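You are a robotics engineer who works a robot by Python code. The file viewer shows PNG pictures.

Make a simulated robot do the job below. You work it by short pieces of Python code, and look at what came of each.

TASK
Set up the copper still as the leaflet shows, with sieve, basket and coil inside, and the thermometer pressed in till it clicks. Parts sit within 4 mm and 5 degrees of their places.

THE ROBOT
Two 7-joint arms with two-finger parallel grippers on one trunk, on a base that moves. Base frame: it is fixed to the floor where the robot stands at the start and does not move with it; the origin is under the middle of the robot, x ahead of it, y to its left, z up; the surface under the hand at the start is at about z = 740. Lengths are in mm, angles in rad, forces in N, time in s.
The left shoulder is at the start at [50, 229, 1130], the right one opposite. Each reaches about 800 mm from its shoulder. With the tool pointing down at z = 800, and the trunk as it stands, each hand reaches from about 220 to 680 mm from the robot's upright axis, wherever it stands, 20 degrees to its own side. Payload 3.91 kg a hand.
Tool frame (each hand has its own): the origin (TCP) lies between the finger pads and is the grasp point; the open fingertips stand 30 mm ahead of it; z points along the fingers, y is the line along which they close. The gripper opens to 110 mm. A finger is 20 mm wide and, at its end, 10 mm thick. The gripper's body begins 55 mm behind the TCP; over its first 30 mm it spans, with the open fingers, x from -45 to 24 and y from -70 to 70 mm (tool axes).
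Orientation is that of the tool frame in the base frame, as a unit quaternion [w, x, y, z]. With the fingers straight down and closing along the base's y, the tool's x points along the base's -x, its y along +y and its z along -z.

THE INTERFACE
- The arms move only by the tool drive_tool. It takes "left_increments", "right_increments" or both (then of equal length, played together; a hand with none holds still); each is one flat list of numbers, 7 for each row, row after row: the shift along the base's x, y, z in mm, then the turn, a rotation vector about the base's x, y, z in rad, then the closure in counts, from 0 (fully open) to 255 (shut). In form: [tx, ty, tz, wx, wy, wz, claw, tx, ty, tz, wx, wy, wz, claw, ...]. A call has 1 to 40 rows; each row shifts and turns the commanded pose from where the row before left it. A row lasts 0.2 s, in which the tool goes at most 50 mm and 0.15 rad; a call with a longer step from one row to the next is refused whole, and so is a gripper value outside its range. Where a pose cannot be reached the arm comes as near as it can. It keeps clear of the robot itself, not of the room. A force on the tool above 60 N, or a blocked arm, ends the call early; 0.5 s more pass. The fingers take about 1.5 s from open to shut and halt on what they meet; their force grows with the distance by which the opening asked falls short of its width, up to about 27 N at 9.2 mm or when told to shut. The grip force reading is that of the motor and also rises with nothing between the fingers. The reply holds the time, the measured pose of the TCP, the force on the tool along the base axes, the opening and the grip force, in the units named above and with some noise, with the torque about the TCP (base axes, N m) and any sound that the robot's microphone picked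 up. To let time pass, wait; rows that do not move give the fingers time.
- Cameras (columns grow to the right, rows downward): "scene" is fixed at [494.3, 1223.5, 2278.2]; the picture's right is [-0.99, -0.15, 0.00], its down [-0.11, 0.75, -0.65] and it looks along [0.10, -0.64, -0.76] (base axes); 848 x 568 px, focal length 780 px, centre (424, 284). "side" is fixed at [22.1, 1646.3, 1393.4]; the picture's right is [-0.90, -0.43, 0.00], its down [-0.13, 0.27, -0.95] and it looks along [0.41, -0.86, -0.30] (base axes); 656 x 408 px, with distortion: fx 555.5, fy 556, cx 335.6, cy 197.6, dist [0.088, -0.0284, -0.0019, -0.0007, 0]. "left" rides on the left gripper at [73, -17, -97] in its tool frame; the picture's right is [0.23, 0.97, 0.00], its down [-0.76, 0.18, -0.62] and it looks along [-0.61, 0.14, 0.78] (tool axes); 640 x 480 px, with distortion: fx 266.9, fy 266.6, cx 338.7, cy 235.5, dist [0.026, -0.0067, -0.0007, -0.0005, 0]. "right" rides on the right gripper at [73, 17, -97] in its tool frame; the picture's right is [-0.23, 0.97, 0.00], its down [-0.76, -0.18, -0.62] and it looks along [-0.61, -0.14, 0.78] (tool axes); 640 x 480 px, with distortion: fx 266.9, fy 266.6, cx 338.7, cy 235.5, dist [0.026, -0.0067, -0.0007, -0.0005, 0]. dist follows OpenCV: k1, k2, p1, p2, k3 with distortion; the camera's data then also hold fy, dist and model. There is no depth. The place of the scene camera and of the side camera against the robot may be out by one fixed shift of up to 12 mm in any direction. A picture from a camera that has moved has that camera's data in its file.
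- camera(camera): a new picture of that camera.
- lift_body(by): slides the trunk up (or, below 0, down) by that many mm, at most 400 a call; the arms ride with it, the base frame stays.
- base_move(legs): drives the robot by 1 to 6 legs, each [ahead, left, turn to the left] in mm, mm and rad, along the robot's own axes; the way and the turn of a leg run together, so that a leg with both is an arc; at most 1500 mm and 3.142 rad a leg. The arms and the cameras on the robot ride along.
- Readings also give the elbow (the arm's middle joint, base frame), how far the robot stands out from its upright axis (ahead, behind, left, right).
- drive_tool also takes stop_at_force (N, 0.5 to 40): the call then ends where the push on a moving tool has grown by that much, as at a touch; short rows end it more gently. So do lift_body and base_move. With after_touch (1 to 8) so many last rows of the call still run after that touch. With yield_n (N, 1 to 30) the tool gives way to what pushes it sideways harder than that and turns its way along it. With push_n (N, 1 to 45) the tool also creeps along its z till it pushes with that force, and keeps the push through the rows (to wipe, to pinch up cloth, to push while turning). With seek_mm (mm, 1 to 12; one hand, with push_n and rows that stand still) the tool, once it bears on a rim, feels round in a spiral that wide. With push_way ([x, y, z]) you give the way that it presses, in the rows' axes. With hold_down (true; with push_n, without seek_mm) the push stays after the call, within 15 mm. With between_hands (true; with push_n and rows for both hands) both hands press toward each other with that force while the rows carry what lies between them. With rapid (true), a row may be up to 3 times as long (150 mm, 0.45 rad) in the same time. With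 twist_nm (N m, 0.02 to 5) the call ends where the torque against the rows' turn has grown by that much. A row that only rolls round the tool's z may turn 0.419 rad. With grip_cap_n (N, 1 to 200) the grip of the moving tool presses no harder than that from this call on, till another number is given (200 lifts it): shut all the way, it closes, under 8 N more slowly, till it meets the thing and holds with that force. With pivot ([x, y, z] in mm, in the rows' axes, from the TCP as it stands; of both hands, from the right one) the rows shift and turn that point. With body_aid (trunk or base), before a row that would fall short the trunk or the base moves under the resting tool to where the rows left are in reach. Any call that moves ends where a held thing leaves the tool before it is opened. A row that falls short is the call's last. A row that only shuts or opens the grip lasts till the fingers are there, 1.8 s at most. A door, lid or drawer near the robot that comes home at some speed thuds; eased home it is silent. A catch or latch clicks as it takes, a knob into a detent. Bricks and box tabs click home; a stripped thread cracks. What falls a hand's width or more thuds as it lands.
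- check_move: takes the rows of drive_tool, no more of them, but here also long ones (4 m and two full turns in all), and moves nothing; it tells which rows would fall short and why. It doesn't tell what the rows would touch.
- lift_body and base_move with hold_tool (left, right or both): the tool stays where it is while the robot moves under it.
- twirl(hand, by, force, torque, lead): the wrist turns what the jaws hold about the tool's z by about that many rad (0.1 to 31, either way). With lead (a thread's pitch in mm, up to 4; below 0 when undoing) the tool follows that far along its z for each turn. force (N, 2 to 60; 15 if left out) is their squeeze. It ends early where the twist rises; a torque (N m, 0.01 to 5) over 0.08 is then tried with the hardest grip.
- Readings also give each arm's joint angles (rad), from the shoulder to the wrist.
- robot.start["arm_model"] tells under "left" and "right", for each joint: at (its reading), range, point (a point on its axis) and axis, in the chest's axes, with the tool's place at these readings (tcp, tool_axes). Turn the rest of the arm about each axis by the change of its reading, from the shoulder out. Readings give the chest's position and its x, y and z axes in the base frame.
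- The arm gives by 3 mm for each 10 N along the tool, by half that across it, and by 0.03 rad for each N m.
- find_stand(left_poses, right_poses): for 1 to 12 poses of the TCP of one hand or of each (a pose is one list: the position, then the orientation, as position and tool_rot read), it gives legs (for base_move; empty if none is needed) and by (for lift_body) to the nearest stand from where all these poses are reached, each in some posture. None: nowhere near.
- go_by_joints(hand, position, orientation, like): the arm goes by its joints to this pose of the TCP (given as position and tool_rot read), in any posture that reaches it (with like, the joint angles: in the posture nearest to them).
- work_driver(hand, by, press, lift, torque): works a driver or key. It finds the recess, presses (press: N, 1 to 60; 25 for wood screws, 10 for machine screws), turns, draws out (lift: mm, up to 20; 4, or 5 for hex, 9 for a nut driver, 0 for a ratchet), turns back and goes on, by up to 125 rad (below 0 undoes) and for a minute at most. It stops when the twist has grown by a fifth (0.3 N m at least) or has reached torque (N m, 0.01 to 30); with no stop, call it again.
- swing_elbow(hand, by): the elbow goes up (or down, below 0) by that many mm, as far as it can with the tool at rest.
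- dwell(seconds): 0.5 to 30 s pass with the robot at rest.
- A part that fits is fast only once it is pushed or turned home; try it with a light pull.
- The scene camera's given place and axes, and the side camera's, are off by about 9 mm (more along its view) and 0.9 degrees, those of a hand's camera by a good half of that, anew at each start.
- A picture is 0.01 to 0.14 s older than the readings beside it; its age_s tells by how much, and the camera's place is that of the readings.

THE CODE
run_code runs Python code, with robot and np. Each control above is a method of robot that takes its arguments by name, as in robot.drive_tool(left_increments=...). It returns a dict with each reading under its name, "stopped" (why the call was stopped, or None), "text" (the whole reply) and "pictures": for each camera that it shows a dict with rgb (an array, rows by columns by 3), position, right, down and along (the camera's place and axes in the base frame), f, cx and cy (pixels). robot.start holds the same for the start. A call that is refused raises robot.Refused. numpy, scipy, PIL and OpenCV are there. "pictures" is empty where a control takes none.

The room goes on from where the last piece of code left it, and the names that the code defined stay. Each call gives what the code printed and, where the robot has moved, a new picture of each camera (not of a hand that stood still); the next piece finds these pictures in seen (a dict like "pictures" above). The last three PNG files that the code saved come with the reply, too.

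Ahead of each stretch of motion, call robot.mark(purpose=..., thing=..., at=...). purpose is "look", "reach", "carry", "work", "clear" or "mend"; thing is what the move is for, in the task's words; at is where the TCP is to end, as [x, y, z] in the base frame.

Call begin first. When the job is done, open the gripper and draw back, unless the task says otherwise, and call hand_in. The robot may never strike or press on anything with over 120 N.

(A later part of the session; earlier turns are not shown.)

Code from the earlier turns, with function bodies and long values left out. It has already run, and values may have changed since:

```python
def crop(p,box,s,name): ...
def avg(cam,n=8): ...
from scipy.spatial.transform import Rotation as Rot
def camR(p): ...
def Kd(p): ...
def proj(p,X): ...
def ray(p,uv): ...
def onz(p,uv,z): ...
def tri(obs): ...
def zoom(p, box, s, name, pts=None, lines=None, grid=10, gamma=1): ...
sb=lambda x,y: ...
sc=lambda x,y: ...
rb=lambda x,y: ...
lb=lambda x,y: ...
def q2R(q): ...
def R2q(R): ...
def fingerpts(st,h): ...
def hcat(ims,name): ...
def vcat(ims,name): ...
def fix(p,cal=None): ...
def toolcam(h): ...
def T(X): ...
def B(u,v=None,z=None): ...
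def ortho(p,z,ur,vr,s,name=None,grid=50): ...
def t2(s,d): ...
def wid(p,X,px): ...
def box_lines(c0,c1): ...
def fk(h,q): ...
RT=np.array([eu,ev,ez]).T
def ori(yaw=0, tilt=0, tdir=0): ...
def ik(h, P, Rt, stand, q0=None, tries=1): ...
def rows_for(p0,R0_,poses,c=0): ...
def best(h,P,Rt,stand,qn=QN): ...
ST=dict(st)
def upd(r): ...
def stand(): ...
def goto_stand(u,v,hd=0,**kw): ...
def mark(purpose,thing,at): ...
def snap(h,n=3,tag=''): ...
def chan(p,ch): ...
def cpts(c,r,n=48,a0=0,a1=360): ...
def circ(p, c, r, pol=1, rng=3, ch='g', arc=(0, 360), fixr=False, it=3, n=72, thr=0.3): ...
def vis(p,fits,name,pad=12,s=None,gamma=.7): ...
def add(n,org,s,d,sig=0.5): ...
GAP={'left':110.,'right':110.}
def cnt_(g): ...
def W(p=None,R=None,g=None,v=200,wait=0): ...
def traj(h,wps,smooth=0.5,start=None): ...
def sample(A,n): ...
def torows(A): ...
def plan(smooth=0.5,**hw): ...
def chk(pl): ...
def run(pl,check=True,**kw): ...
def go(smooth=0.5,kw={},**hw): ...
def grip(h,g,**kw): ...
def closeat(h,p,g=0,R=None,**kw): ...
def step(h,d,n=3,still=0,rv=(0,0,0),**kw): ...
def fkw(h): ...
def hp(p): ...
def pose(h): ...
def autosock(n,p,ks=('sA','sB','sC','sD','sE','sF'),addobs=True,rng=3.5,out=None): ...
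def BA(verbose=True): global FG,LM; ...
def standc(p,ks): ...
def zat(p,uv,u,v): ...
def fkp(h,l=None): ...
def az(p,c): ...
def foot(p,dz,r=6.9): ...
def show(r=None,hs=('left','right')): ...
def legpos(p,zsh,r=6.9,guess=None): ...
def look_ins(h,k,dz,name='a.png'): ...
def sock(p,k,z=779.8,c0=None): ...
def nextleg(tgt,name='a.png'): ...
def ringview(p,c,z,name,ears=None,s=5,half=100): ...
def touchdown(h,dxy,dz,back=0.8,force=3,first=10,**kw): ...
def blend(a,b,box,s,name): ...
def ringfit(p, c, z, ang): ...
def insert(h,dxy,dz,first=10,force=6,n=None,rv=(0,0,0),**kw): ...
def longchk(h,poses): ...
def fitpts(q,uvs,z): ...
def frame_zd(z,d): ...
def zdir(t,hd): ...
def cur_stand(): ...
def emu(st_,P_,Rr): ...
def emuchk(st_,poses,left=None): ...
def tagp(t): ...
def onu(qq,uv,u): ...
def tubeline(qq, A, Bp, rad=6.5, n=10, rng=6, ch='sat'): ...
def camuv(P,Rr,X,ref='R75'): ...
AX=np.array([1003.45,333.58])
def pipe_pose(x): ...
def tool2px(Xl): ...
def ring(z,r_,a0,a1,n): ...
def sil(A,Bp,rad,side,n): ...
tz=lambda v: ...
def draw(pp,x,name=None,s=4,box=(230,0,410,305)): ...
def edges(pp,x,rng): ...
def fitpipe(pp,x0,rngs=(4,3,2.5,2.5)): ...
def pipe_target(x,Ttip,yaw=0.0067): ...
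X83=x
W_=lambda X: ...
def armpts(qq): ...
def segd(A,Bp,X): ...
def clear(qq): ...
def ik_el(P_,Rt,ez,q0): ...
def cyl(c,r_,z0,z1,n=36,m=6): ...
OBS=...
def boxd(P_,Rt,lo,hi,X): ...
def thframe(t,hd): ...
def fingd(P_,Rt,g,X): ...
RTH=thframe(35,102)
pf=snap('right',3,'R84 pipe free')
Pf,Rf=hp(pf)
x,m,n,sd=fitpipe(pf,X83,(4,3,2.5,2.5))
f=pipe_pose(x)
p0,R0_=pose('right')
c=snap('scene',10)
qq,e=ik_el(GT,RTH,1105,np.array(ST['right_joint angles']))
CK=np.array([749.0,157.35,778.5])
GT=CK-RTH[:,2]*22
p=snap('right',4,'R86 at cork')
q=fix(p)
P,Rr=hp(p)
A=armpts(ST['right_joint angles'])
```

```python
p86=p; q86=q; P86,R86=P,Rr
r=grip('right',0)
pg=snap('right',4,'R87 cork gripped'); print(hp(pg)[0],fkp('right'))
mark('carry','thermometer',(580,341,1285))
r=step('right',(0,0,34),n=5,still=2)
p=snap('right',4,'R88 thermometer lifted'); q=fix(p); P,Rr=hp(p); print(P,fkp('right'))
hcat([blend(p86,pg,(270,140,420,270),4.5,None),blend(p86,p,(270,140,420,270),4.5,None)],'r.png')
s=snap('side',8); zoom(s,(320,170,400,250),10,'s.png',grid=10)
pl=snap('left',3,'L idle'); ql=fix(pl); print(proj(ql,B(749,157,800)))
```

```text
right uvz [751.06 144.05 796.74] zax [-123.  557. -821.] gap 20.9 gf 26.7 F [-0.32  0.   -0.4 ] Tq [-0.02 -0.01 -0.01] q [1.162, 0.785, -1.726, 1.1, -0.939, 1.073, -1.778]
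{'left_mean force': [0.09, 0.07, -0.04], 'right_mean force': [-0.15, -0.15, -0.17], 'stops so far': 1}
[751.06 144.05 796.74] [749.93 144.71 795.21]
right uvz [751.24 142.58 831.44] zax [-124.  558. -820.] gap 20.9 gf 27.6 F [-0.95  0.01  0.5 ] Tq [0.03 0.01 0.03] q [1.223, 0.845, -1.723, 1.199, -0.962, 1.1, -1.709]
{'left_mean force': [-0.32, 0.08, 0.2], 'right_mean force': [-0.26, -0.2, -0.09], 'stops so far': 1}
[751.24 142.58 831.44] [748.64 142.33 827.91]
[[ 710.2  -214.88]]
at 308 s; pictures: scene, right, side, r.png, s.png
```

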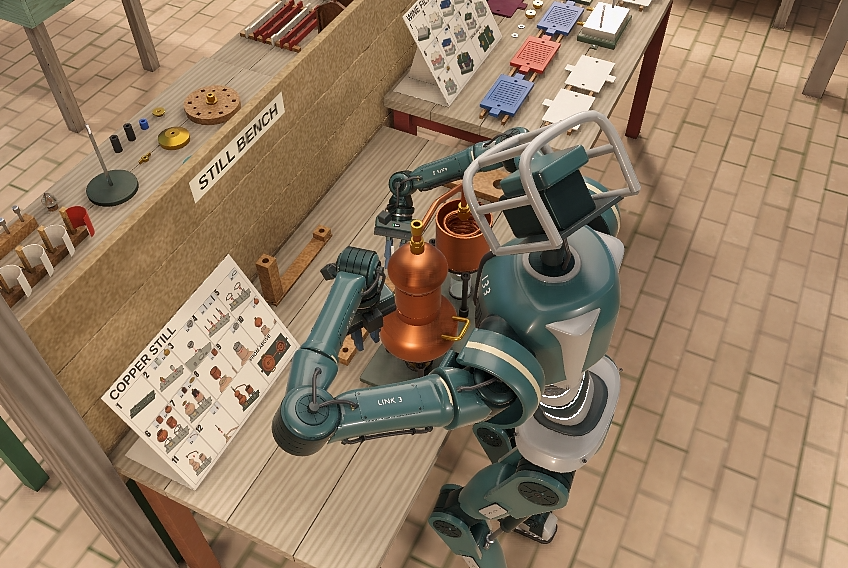

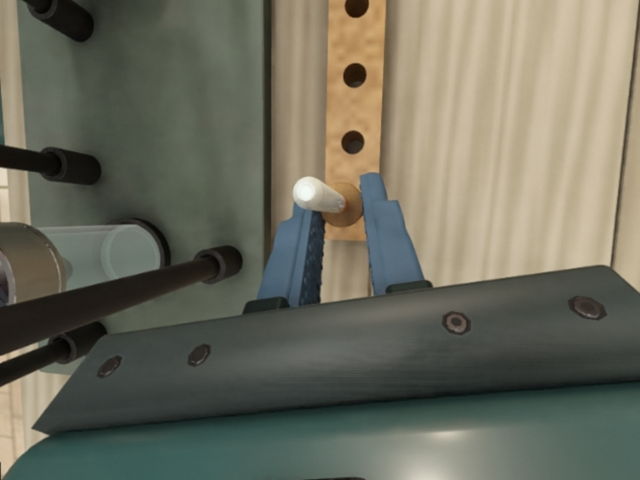

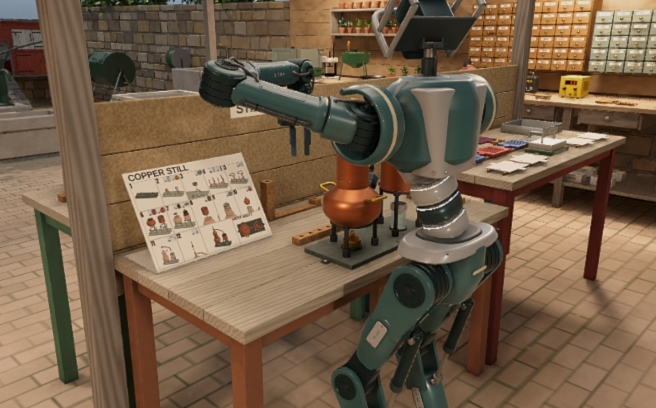

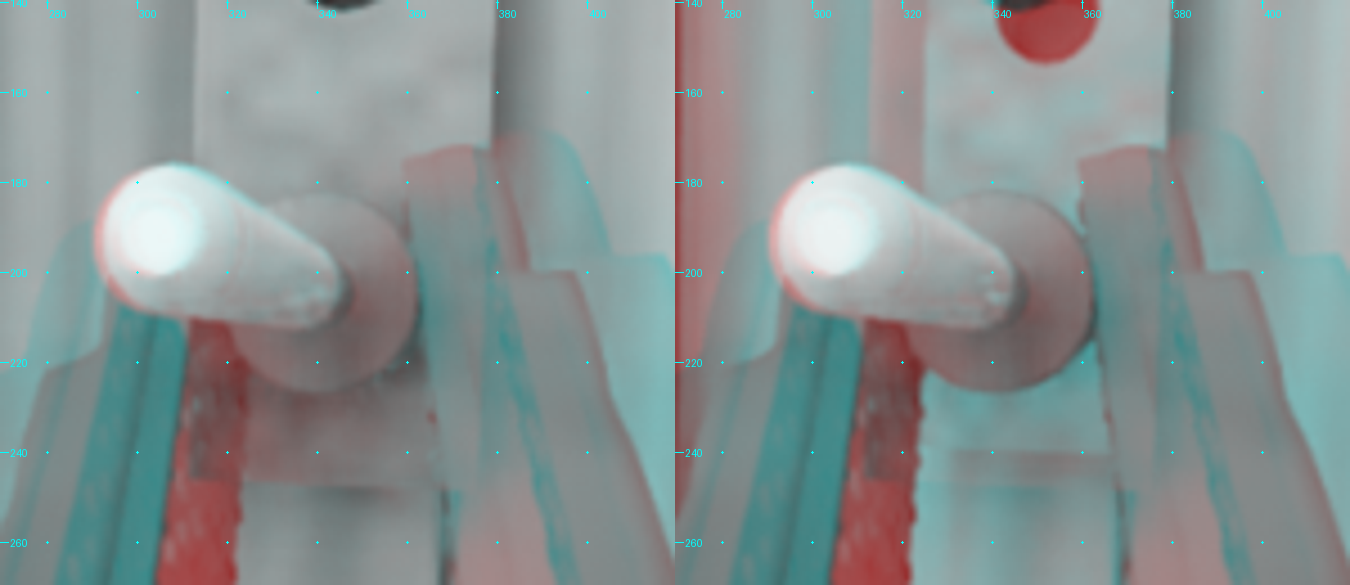

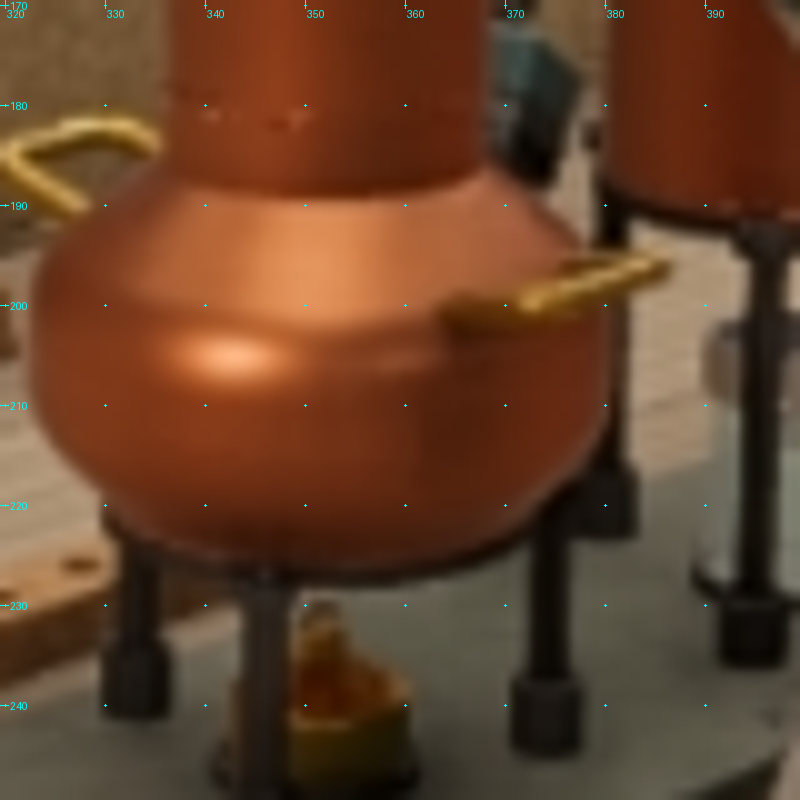

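```python
p88=p
print('stem top in rack',T(onz(q86,[303.0,192.3],851)))
CT_h=(np.array([748.58,155.69,783])-P86)@R86; AX_h=np.array([0,0,-1.])@R86
HOV=np.array([577.3,353.5-17,1216.6+14+41])-R86@CT_h; print(HOV)
mark('carry','thermometer',HOV)
r=go(0.5,right=[W((751,143,960),R86,0,170),W((735,160,1200),R86,0,215),W((650,245,1300),R86,0,190),W(HOV+[6,-14,16],R86,0,150),W(HOV,R86,0,60)])
p=snap('right',4,'R89 thermometer near socket'); q=fix(p); P,Rr=hp(p); print(P,fkp('right'),np.round(Rot.from_matrix(Rr@R86.T).as_rotvec()*1000,1))
print('cork top',P+Rr@CT_h,'tip',P+Rr@(CT_h+41*AX_h))
hcat([zoom(p,(280,130,420,270),5,None,grid=10),blend(p88,p,(280,130,420,270),5,None)],'r.png')
c=snap('scene',10); zoom(c,(390,160,460,255),11,'c.png',grid=10,gamma=.8)
```

```text
stem top in rack [748.58 155.8  851.  ]
[ 579.77  324.87 1285.34]
check(22 rows): every row is in reach
right uvz [ 580.53  326.91 1284.23] zax [-122.  558. -821.] gap 20.9 gf 27.4 F [-0.35 -0.53 -0.3 ] Tq [-0.03 -0.02  0.02] q [2.194, 0.815, -1.482, 1.922, -0.641, 1.381, -0.524]
{'stops so far': 1}
[ 580.53  326.91 1284.23] [ 580.3   326.81 1283.58] [ 0.6 -0.7 -0.1]
cork top [ 578.06  338.55 1270.49] tip [ 578.09  338.57 1229.49]
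at 313 s; pictures: scene, right, side, r.png, c.png
```

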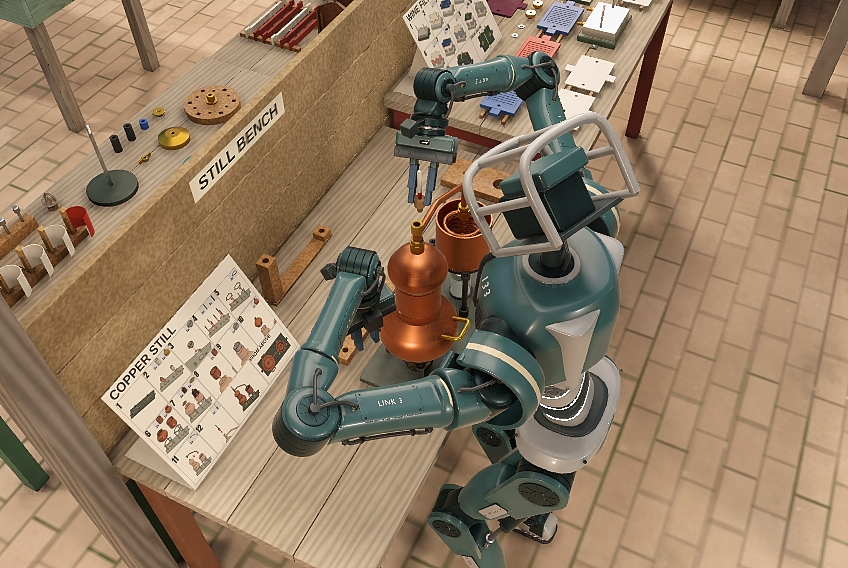

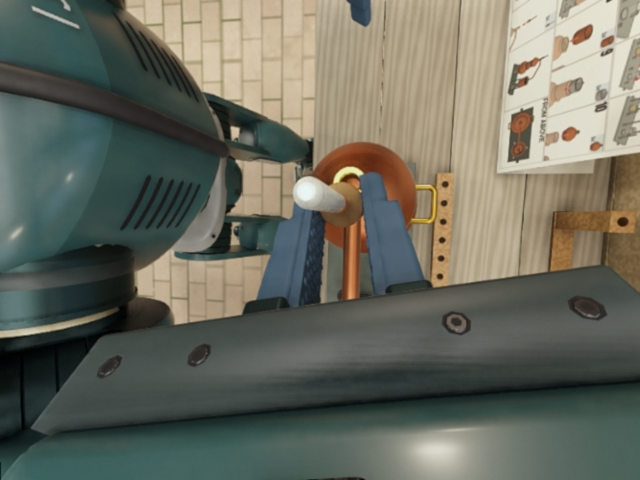

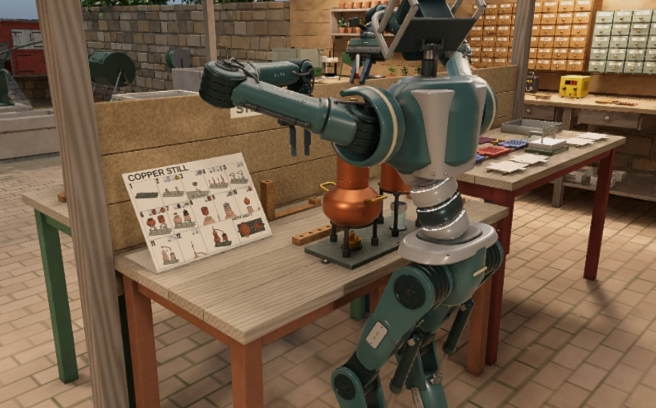

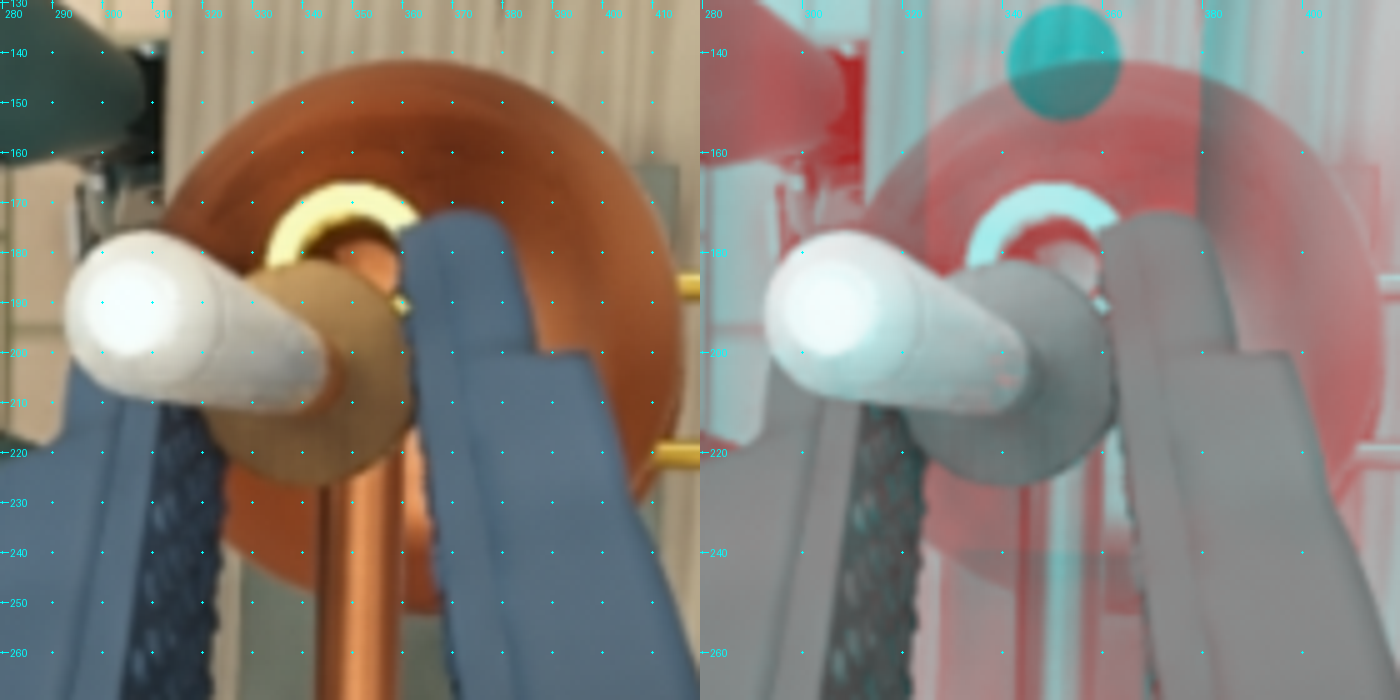

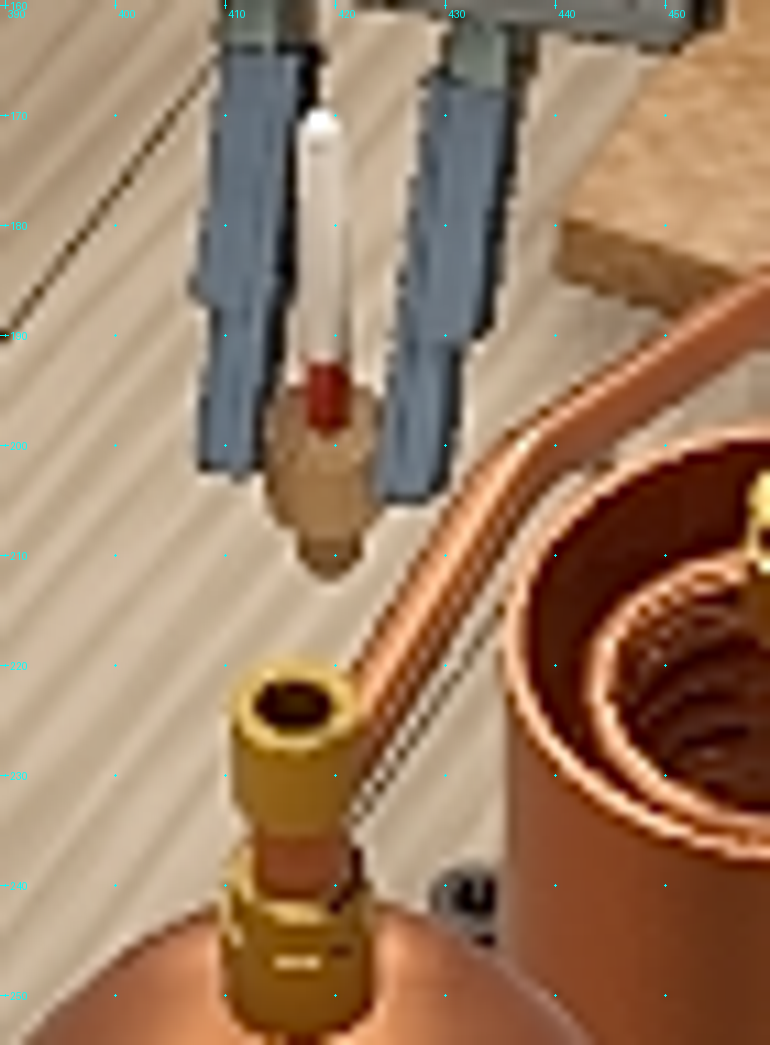

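```python
p89=p; q89=q; P89,R89=P,Rr; qc=fix(c)
for z in (1214,1216.6,1219):
    a=circ(q,(577.5,354,z),11.5,pol=-1,rng=2.5,ch='g',arc=(45,175)); a2=circ(q,(577.5,354,z),11.5,pol=-1,rng=2.5,ch='g',arc=(45,175),fixr=True); b=circ(q,a2['c'],7.6,pol=1,rng=1.2,ch='g',arc=(60,170),fixr=True)
    print('socket',np.round(a['c'],2),round(a['r'],2),'fixr',np.round(a2['c'][:2],2),'inner',np.round(b['c'][:2],2))
ck=circ(q,P+Rr@CT_h,11.2,pol=0,rng=1.2,ch='g',arc=(-130,130)); print('cork',np.round(ck['c'],2),round(ck['r'],2),ck['frac'],'stem top',T(onz(q,[304.3,192],P[2]+54.3)))
print('tube u',T(onz(q,[[351.5,230],[350.8,265]],1192)))
a=circ(q,(577.3,354,1103),62.5,pol=-1,rng=3,ch='sat',arc=(0,150)); print('belly',np.round(a['c'],2),round(a['r'],2))
print('scene: socket',proj(qc,B(577.3,353.5,1216.6))[0],'seen (416.1,223.6); cork top',proj(qc,B(*(P+Rr@CT_h)))[0],'seen (419.1,197.7)')
for L_ in (32,35,38,41): print(L_,np.round(proj(qc,B(*(P+Rr@(CT_h+L_*AX_h))))[0],1))
```

```text
socket [ 576.73  355.65 1214.  ] 11.6 fixr [576.69 355.77] inner [577.64 355.13]
socket [ 576.98  355.35 1216.6 ] 11.43 fixr [577.   355.27] inner [577.9  354.73]
socket [ 577.21  355.05 1219.  ] 11.29 fixr [577.28 354.81] inner [577.64 354.41]
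cork [ 578.27  338.8  1270.49] 10.96 0.5416666666666666 stem top [ 578.34  338.69 1338.53]
tube u [[ 577.2   322.49 1192.  ]
 [ 577.4   294.95 1192.  ]]
Traceback (most recent call last):
  File "code157", line 7, in <module>
    a=circ(q,(577.3,354,1103),62.5,pol=-1,rng=3,ch='sat',arc=(0,150)); print('belly',np.round(a['c'],2),round(a['r'],2))
                                                                                              ~^^^^^
TypeError: 'NoneType' object is not subscriptable
at 313 s; pictures: none, as the robot has not moved
```

```python
mark('carry','thermometer',P89+[-1.0,16.45,-30])
cc=cnt_(GAP['right']); rows=[]
for d in ((-0.4,6.6,-2.5),(-0.4,6.6,-3),(-0.2,3.25,-3),(0,0,-3)): rows+=[*(RT@np.array(d)),0,0,0,cc]
rows+=[0,0,-3,0,0,0,cc]*9
z0=fkp('right')[2]
r=upd(robot.drive_tool(right_increments=[float(x) for x in rows],stop_at_force=5)); show(r,('right',)); print('travel',round(z0-fkp('right')[2],1),fkp('right'),r.get('heard'))
p=snap('right',4,'R90 plug in'); q=fix(p); P,Rr=hp(p); print('cork top',P+Rr@CT_h)
hcat([zoom(p,(280,130,420,270),5,None,grid=10),blend(p89,p,(280,130,420,270),5,None)],'r.png')
c=snap('scene',10); zoom(c,(390,170,460,255),11,'c.png',grid=10,gamma=.8)
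```

```text
STOPPED: stopped in row 13 (right hand): the force on the tool changed by as much as was asked; the
right uvz [ 579.96  341.47 1253.52] zax [-123.  557. -821.] gap 20.9 gf 27.1 F [ 0.09 -0.6  -1.2 ] Tq [-0.02  0.03  0.01] q [2.145, 0.798, -1.499, 1.995, -0.7, 1.292, -0.496]
{'stops so far': 1}
travel 30.5 [ 578.09  343.39 1253.11] None
cork top [ 577.48  353.1  1239.78]
at 316 s; pictures: scene, right, side, r.png, c.png
```

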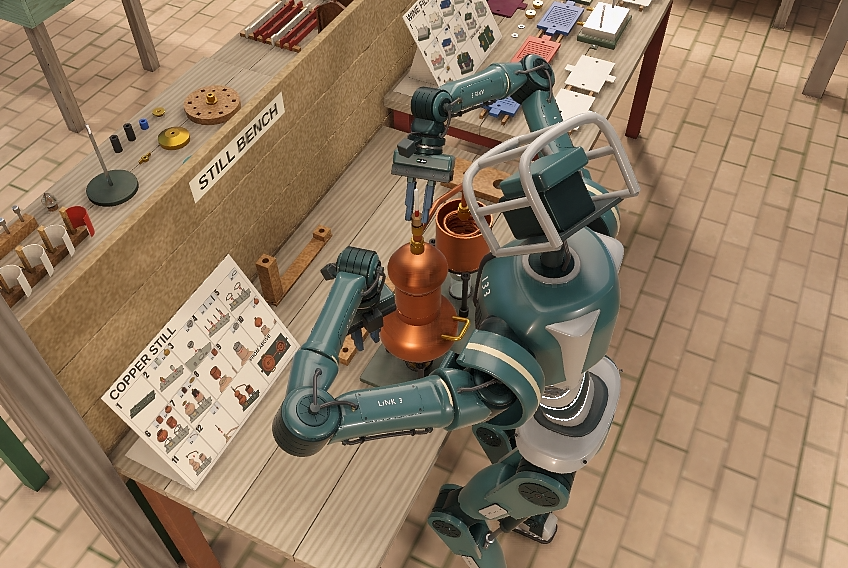

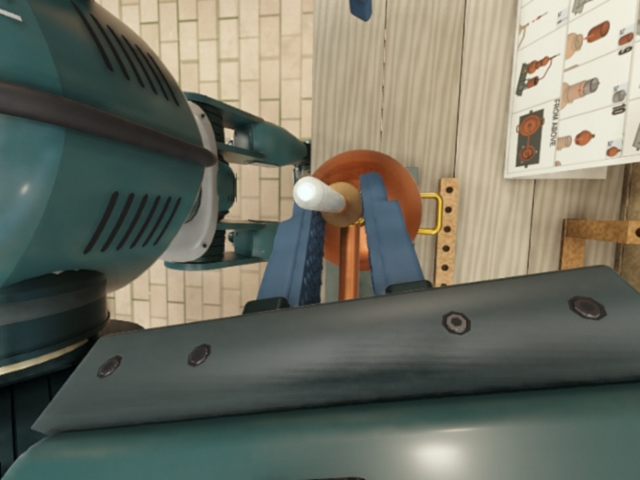

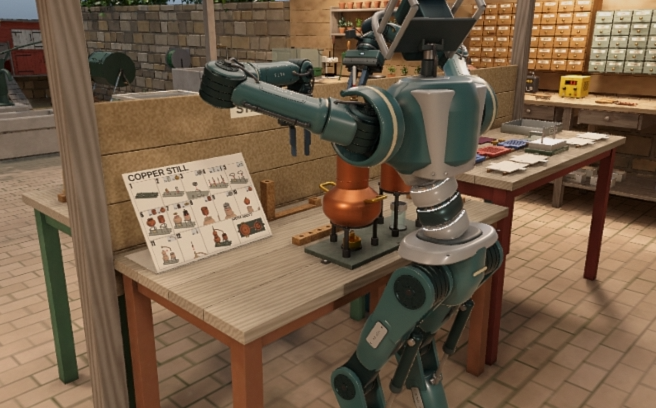

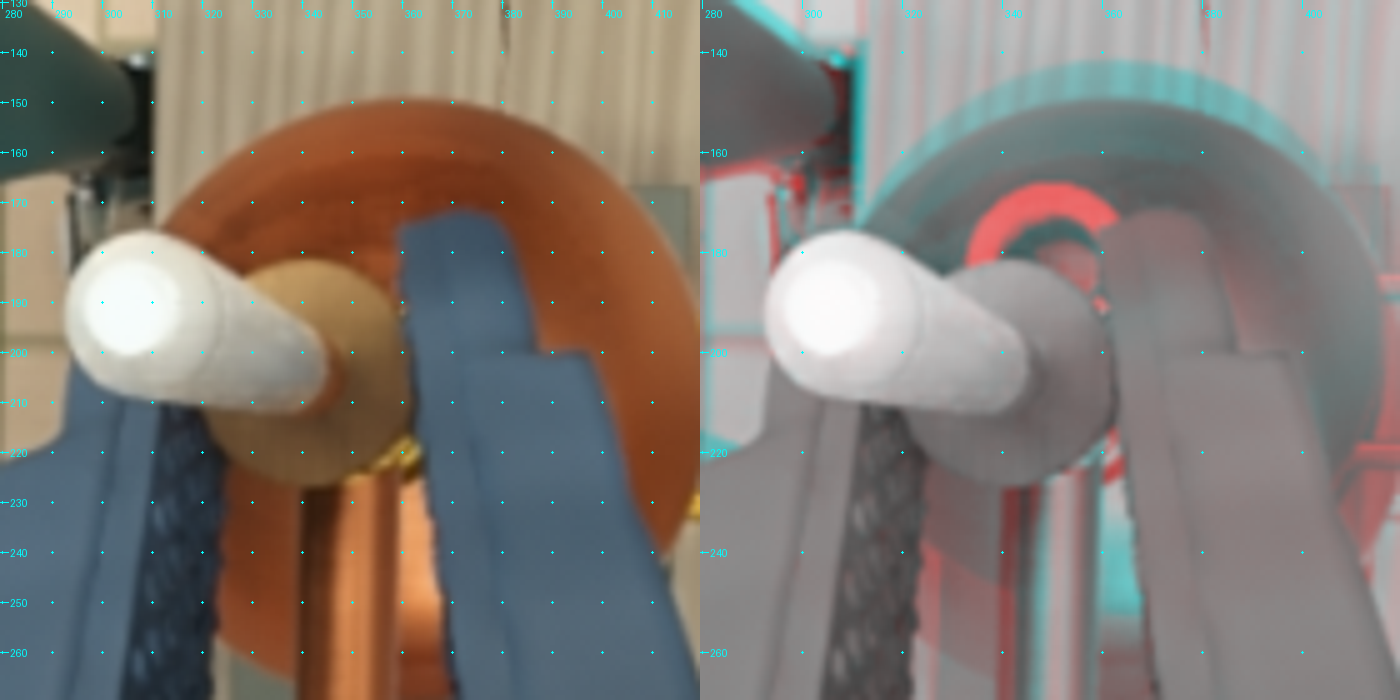

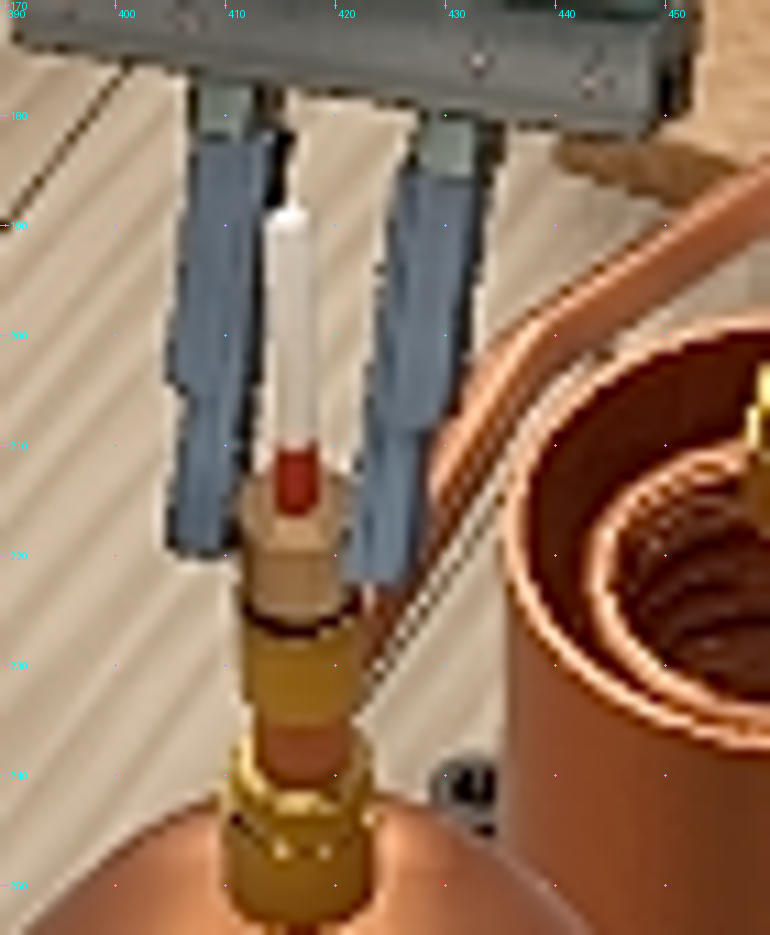

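```python
p90=p; FK90=fkp('right')
mark('work','thermometer',P+[0,0,-3.5])
rows=[0,0,-1.5,0,0,0,cc]*9
r=upd(robot.drive_tool(right_increments=[float(x) for x in rows],stop_at_force=22)); show(r,('right',)); print('travel',np.round(fkp('right')-FK90,1),r.get('heard')); print(r['stopped'])
p=snap('right',4,'R91 pressed'); q=fix(p); P,Rr=hp(p); print('cork top',P+Rr@CT_h)
hcat([zoom(p,(280,130,420,270),5,None,grid=10),blend(p90,p,(280,130,420,270),5,None)],'r.png')
c90=c; c=snap('scene',10); hcat([zoom(c90,(395,180,445,260),11,None,grid=10,gamma=.8),zoom(c,(395,180,445,260),11,None,grid=10,gamma=.8)],'c.png')
```

```text
right uvz [ 578.98  341.99 1248.58] zax [-119.  569. -814.] gap 20.9 gf 27.2 F [-0.25  0.13 15.4 ] Tq [0.09 0.02 0.03] q [2.129, 0.812, -1.499, 2.012, -0.712, 1.271, -0.501]
{'heard': 'snap', 'stops so far': 1}
travel [ 1.2 -0.9 -4.8] snap
None
cork top [ 576.57  353.81 1234.99]
at 318 s; pictures: scene, right, side, r.png, c.png
```

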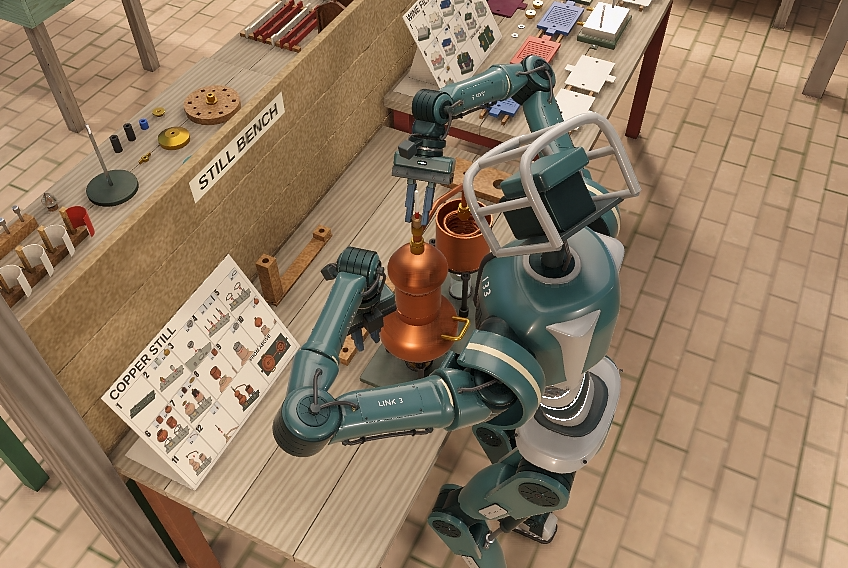

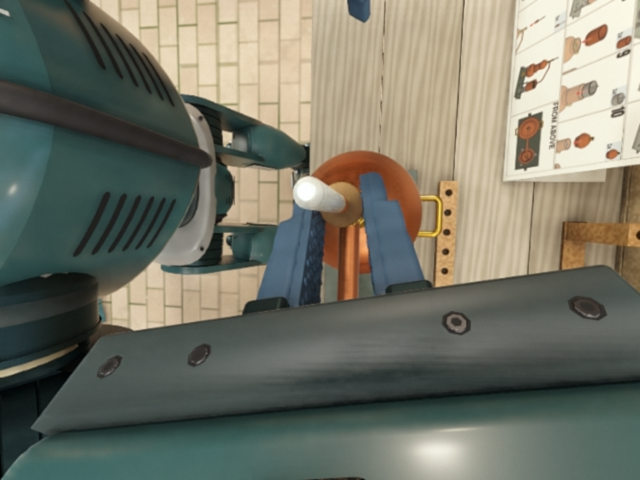

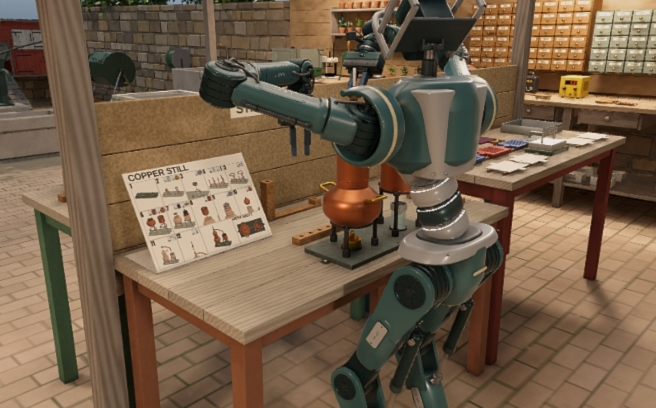

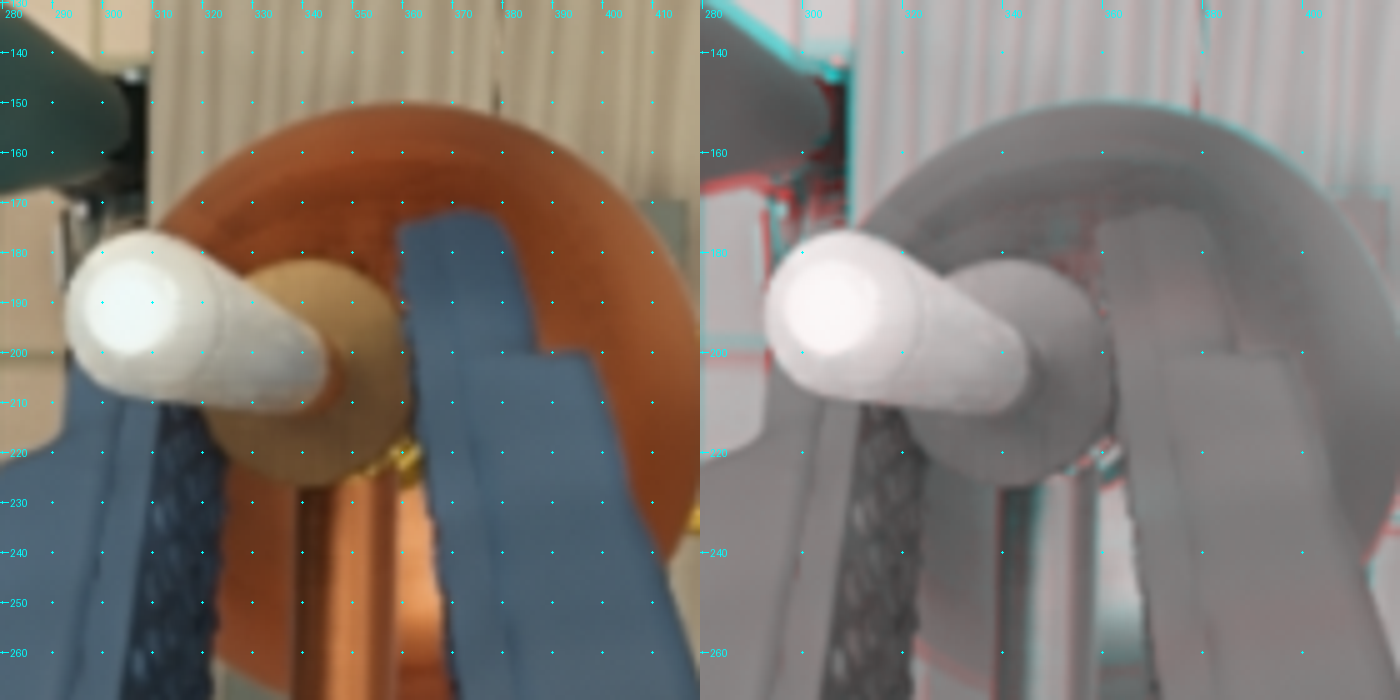

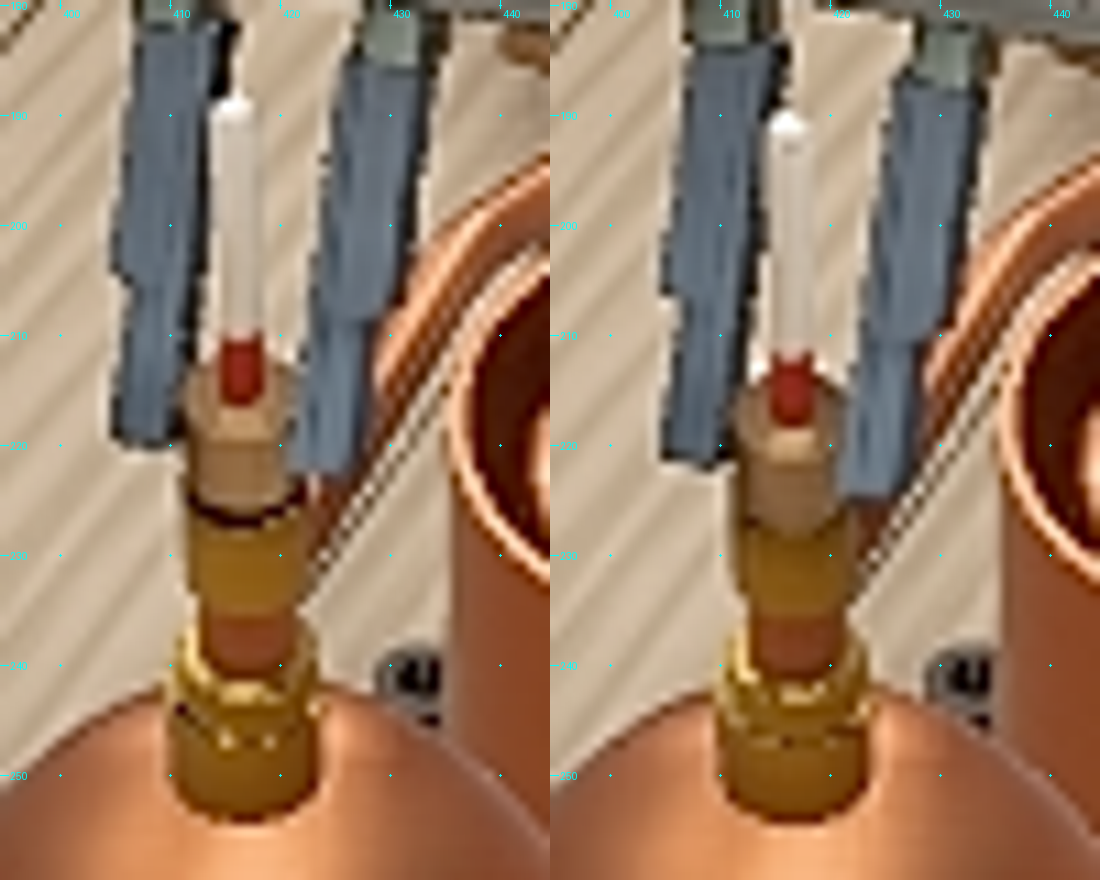

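```python
p91=p; c91=c; FK91=fkp('right')
mark('work','thermometer',P+[0,0,3.5])
r=step('right',(0,0,12),n=4,still=2); print('moved',np.round(fkp('right')-FK91,1),r.get('heard'))
p=snap('right',4,'R92 pulled'); q=fix(p); P,Rr=hp(p); print('cork top',P+Rr@CT_h)
c=snap('scene',10); hcat([zoom(c91,(395,180,445,260),11,None,grid=10,gamma=.8),zoom(c,(395,180,445,260),11,None,grid=10,gamma=.8)],'c.png')
blend(p91,p,(280,130,420,300),5,'r.png')
```

```text
right uvz [ 579.4   342.1  1252.61] zax [-122.  557. -821.] gap 20.9 gf 26.6 F [ 0.55 -2.35 -1.8 ] Tq [-0.01 -0.    0.  ] q [2.136, 0.801, -1.492, 1.995, -0.705, 1.295, -0.496]
{'left_mean force': [0.22, -0.26, 0.0], 'right_mean force': [-0.35, -0.44, -1.19], 'stops so far': 1}
moved [ 1.1 -0.   2.6] None
cork top [ 576.94  353.73 1238.87]
at 319 s; pictures: scene, right, side, c.png, r.png
```

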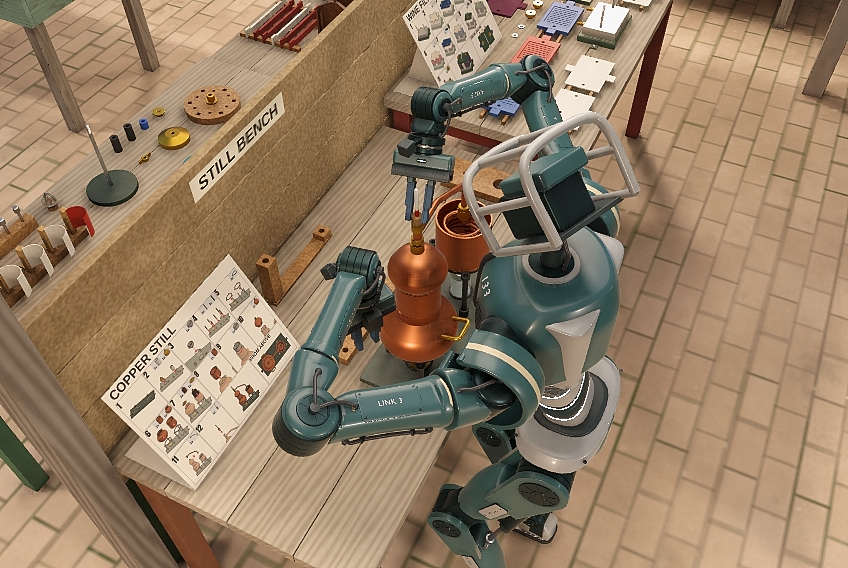

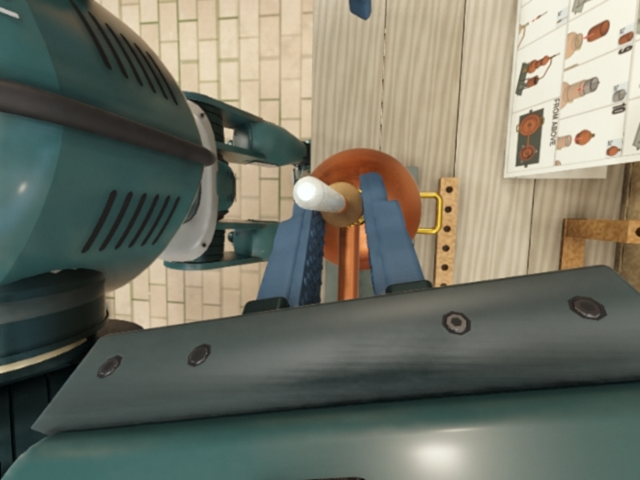

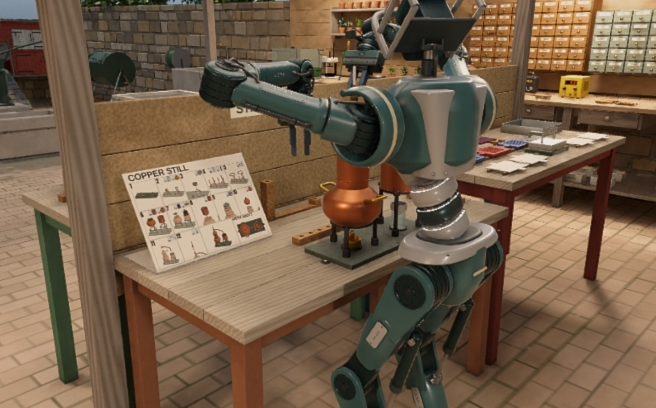

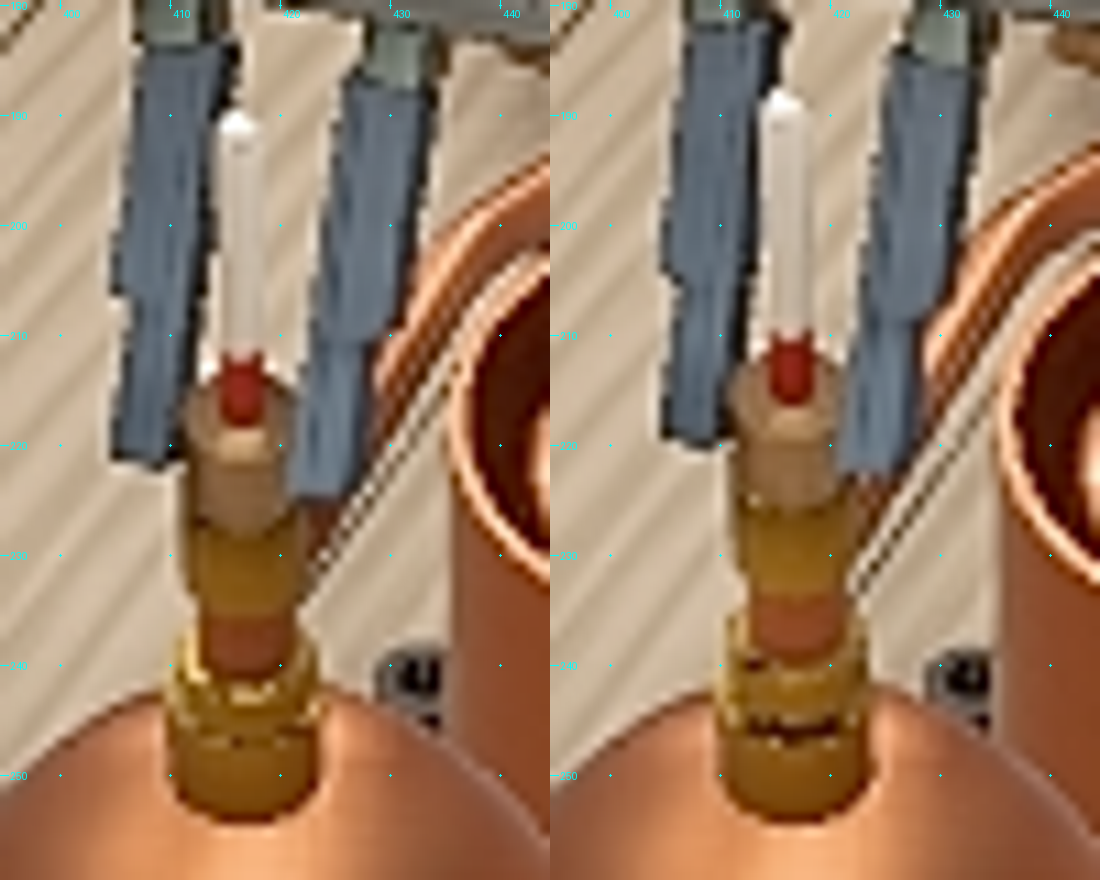

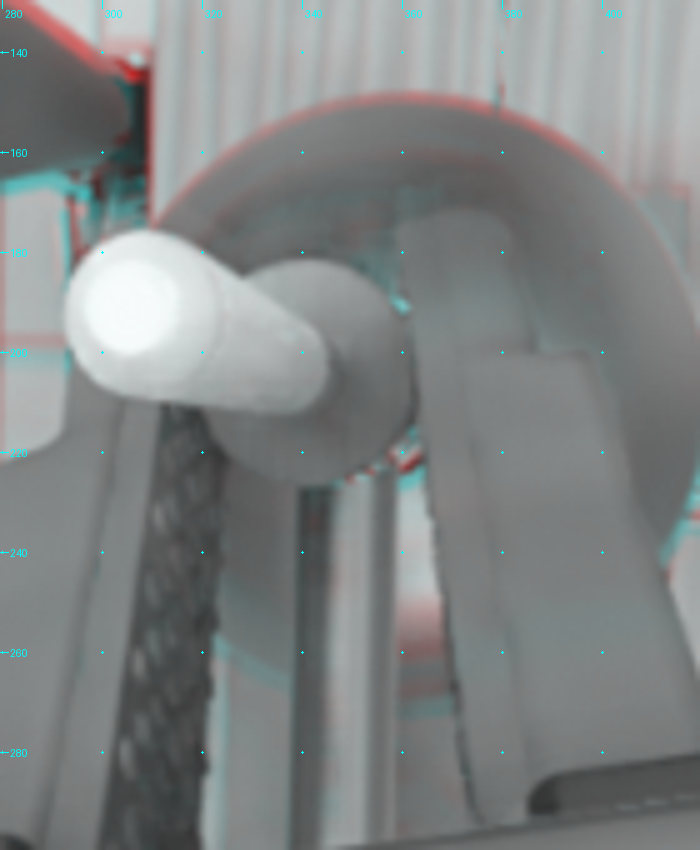

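```python
mark('work','thermometer',P+[0,0,-3.5])
r=upd(robot.drive_tool(right_increments=[float(x) for x in [0,0,-1.5,0,0,0,cc]*4],stop_at_force=4)); show(r,('right',)); print('vs pressed',np.round(fkp('right')-FK91,1),r.get('heard'))
p0,R0_=pose('right'); pL,RL=pose('left')
mark('clear','thermometer',(612,160,1352))
r=grip('right',46); print(r.get('heard'))
pf=snap('right',3,'R93 thermometer free')
r=go(0.5,right=[W(p0-70*R0_[:,2],R0_,60,110),W((612,160,1352),R0_,110,180)],left=[W(pL+[-20,70,0],RL,110,70)])
print(r.get('heard'))
p=snap('right',4,'R94 final')
c=snap('scene',10); CF=c; zoom(c,(360,170,510,410),4.5,'c.png',grid=0,gamma=.85)
s=snap('side',10); SF=s; zoom(s,(300,60,440,280),5,'s.png',grid=0,gamma=.85)
blend(p91,pf,(280,130,420,300),4,'r.png')
```

```text
STOPPED: stopped in row 4 (right hand): the force on the tool changed by as much as was asked; the 
right uvz [ 579.84  343.55 1249.86] zax [-121.  563. -817.] gap 20.9 gf 27.4 F [0.79 0.47 0.3 ] Tq [ 0.03 -0.02 -0.01] q [2.128, 0.805, -1.494, 2.007, -0.716, 1.279, -0.494]
{'stops so far': 1}
vs pressed [ 1.5  1.3 -1.3] None
right uvz [ 578.51  342.66 1248.51] zax [-116.  558. -822.] gap 46.5 gf 0.1 F [-0.21  0.98 -0.1 ] Tq [ 0.01  0.   -0.02] q [2.133, 0.801, -1.494, 2.005, -0.719, 1.285, -0.49]
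{'left_mean force': [0.17, -0.09, -0.03], 'right_mean force': [-0.06, 0.06, 0.06], 'stops so far': 1}
None
check(10 rows): every row is in reach
right uvz [ 613.65  161.74 1350.94] zax [-121.  568. -814.] gap 107.4 gf 0.1 F [-0.44  0.38 -0.3 ] Tq [-0.02 -0.01 -0.03] q [2.222, 1.018, -1.412, 1.546, -0.597, 1.888, -0.784]
left uvz [ 560.58  634.4  1111.73] zax [   -4.    -3. -1000.] gap 110.1 gf 0.1 F [-0.29 -0.41  0.8 ] Tq [ 0.01  0.03 -0.01] q [2.049, 1.155, -1.651, 2.36, -1.175, 1.682, 0.696]
{'stops so far': 1}
None
at 324 s; pictures: scene, right, left, side, c.png, s.png, r.png
```

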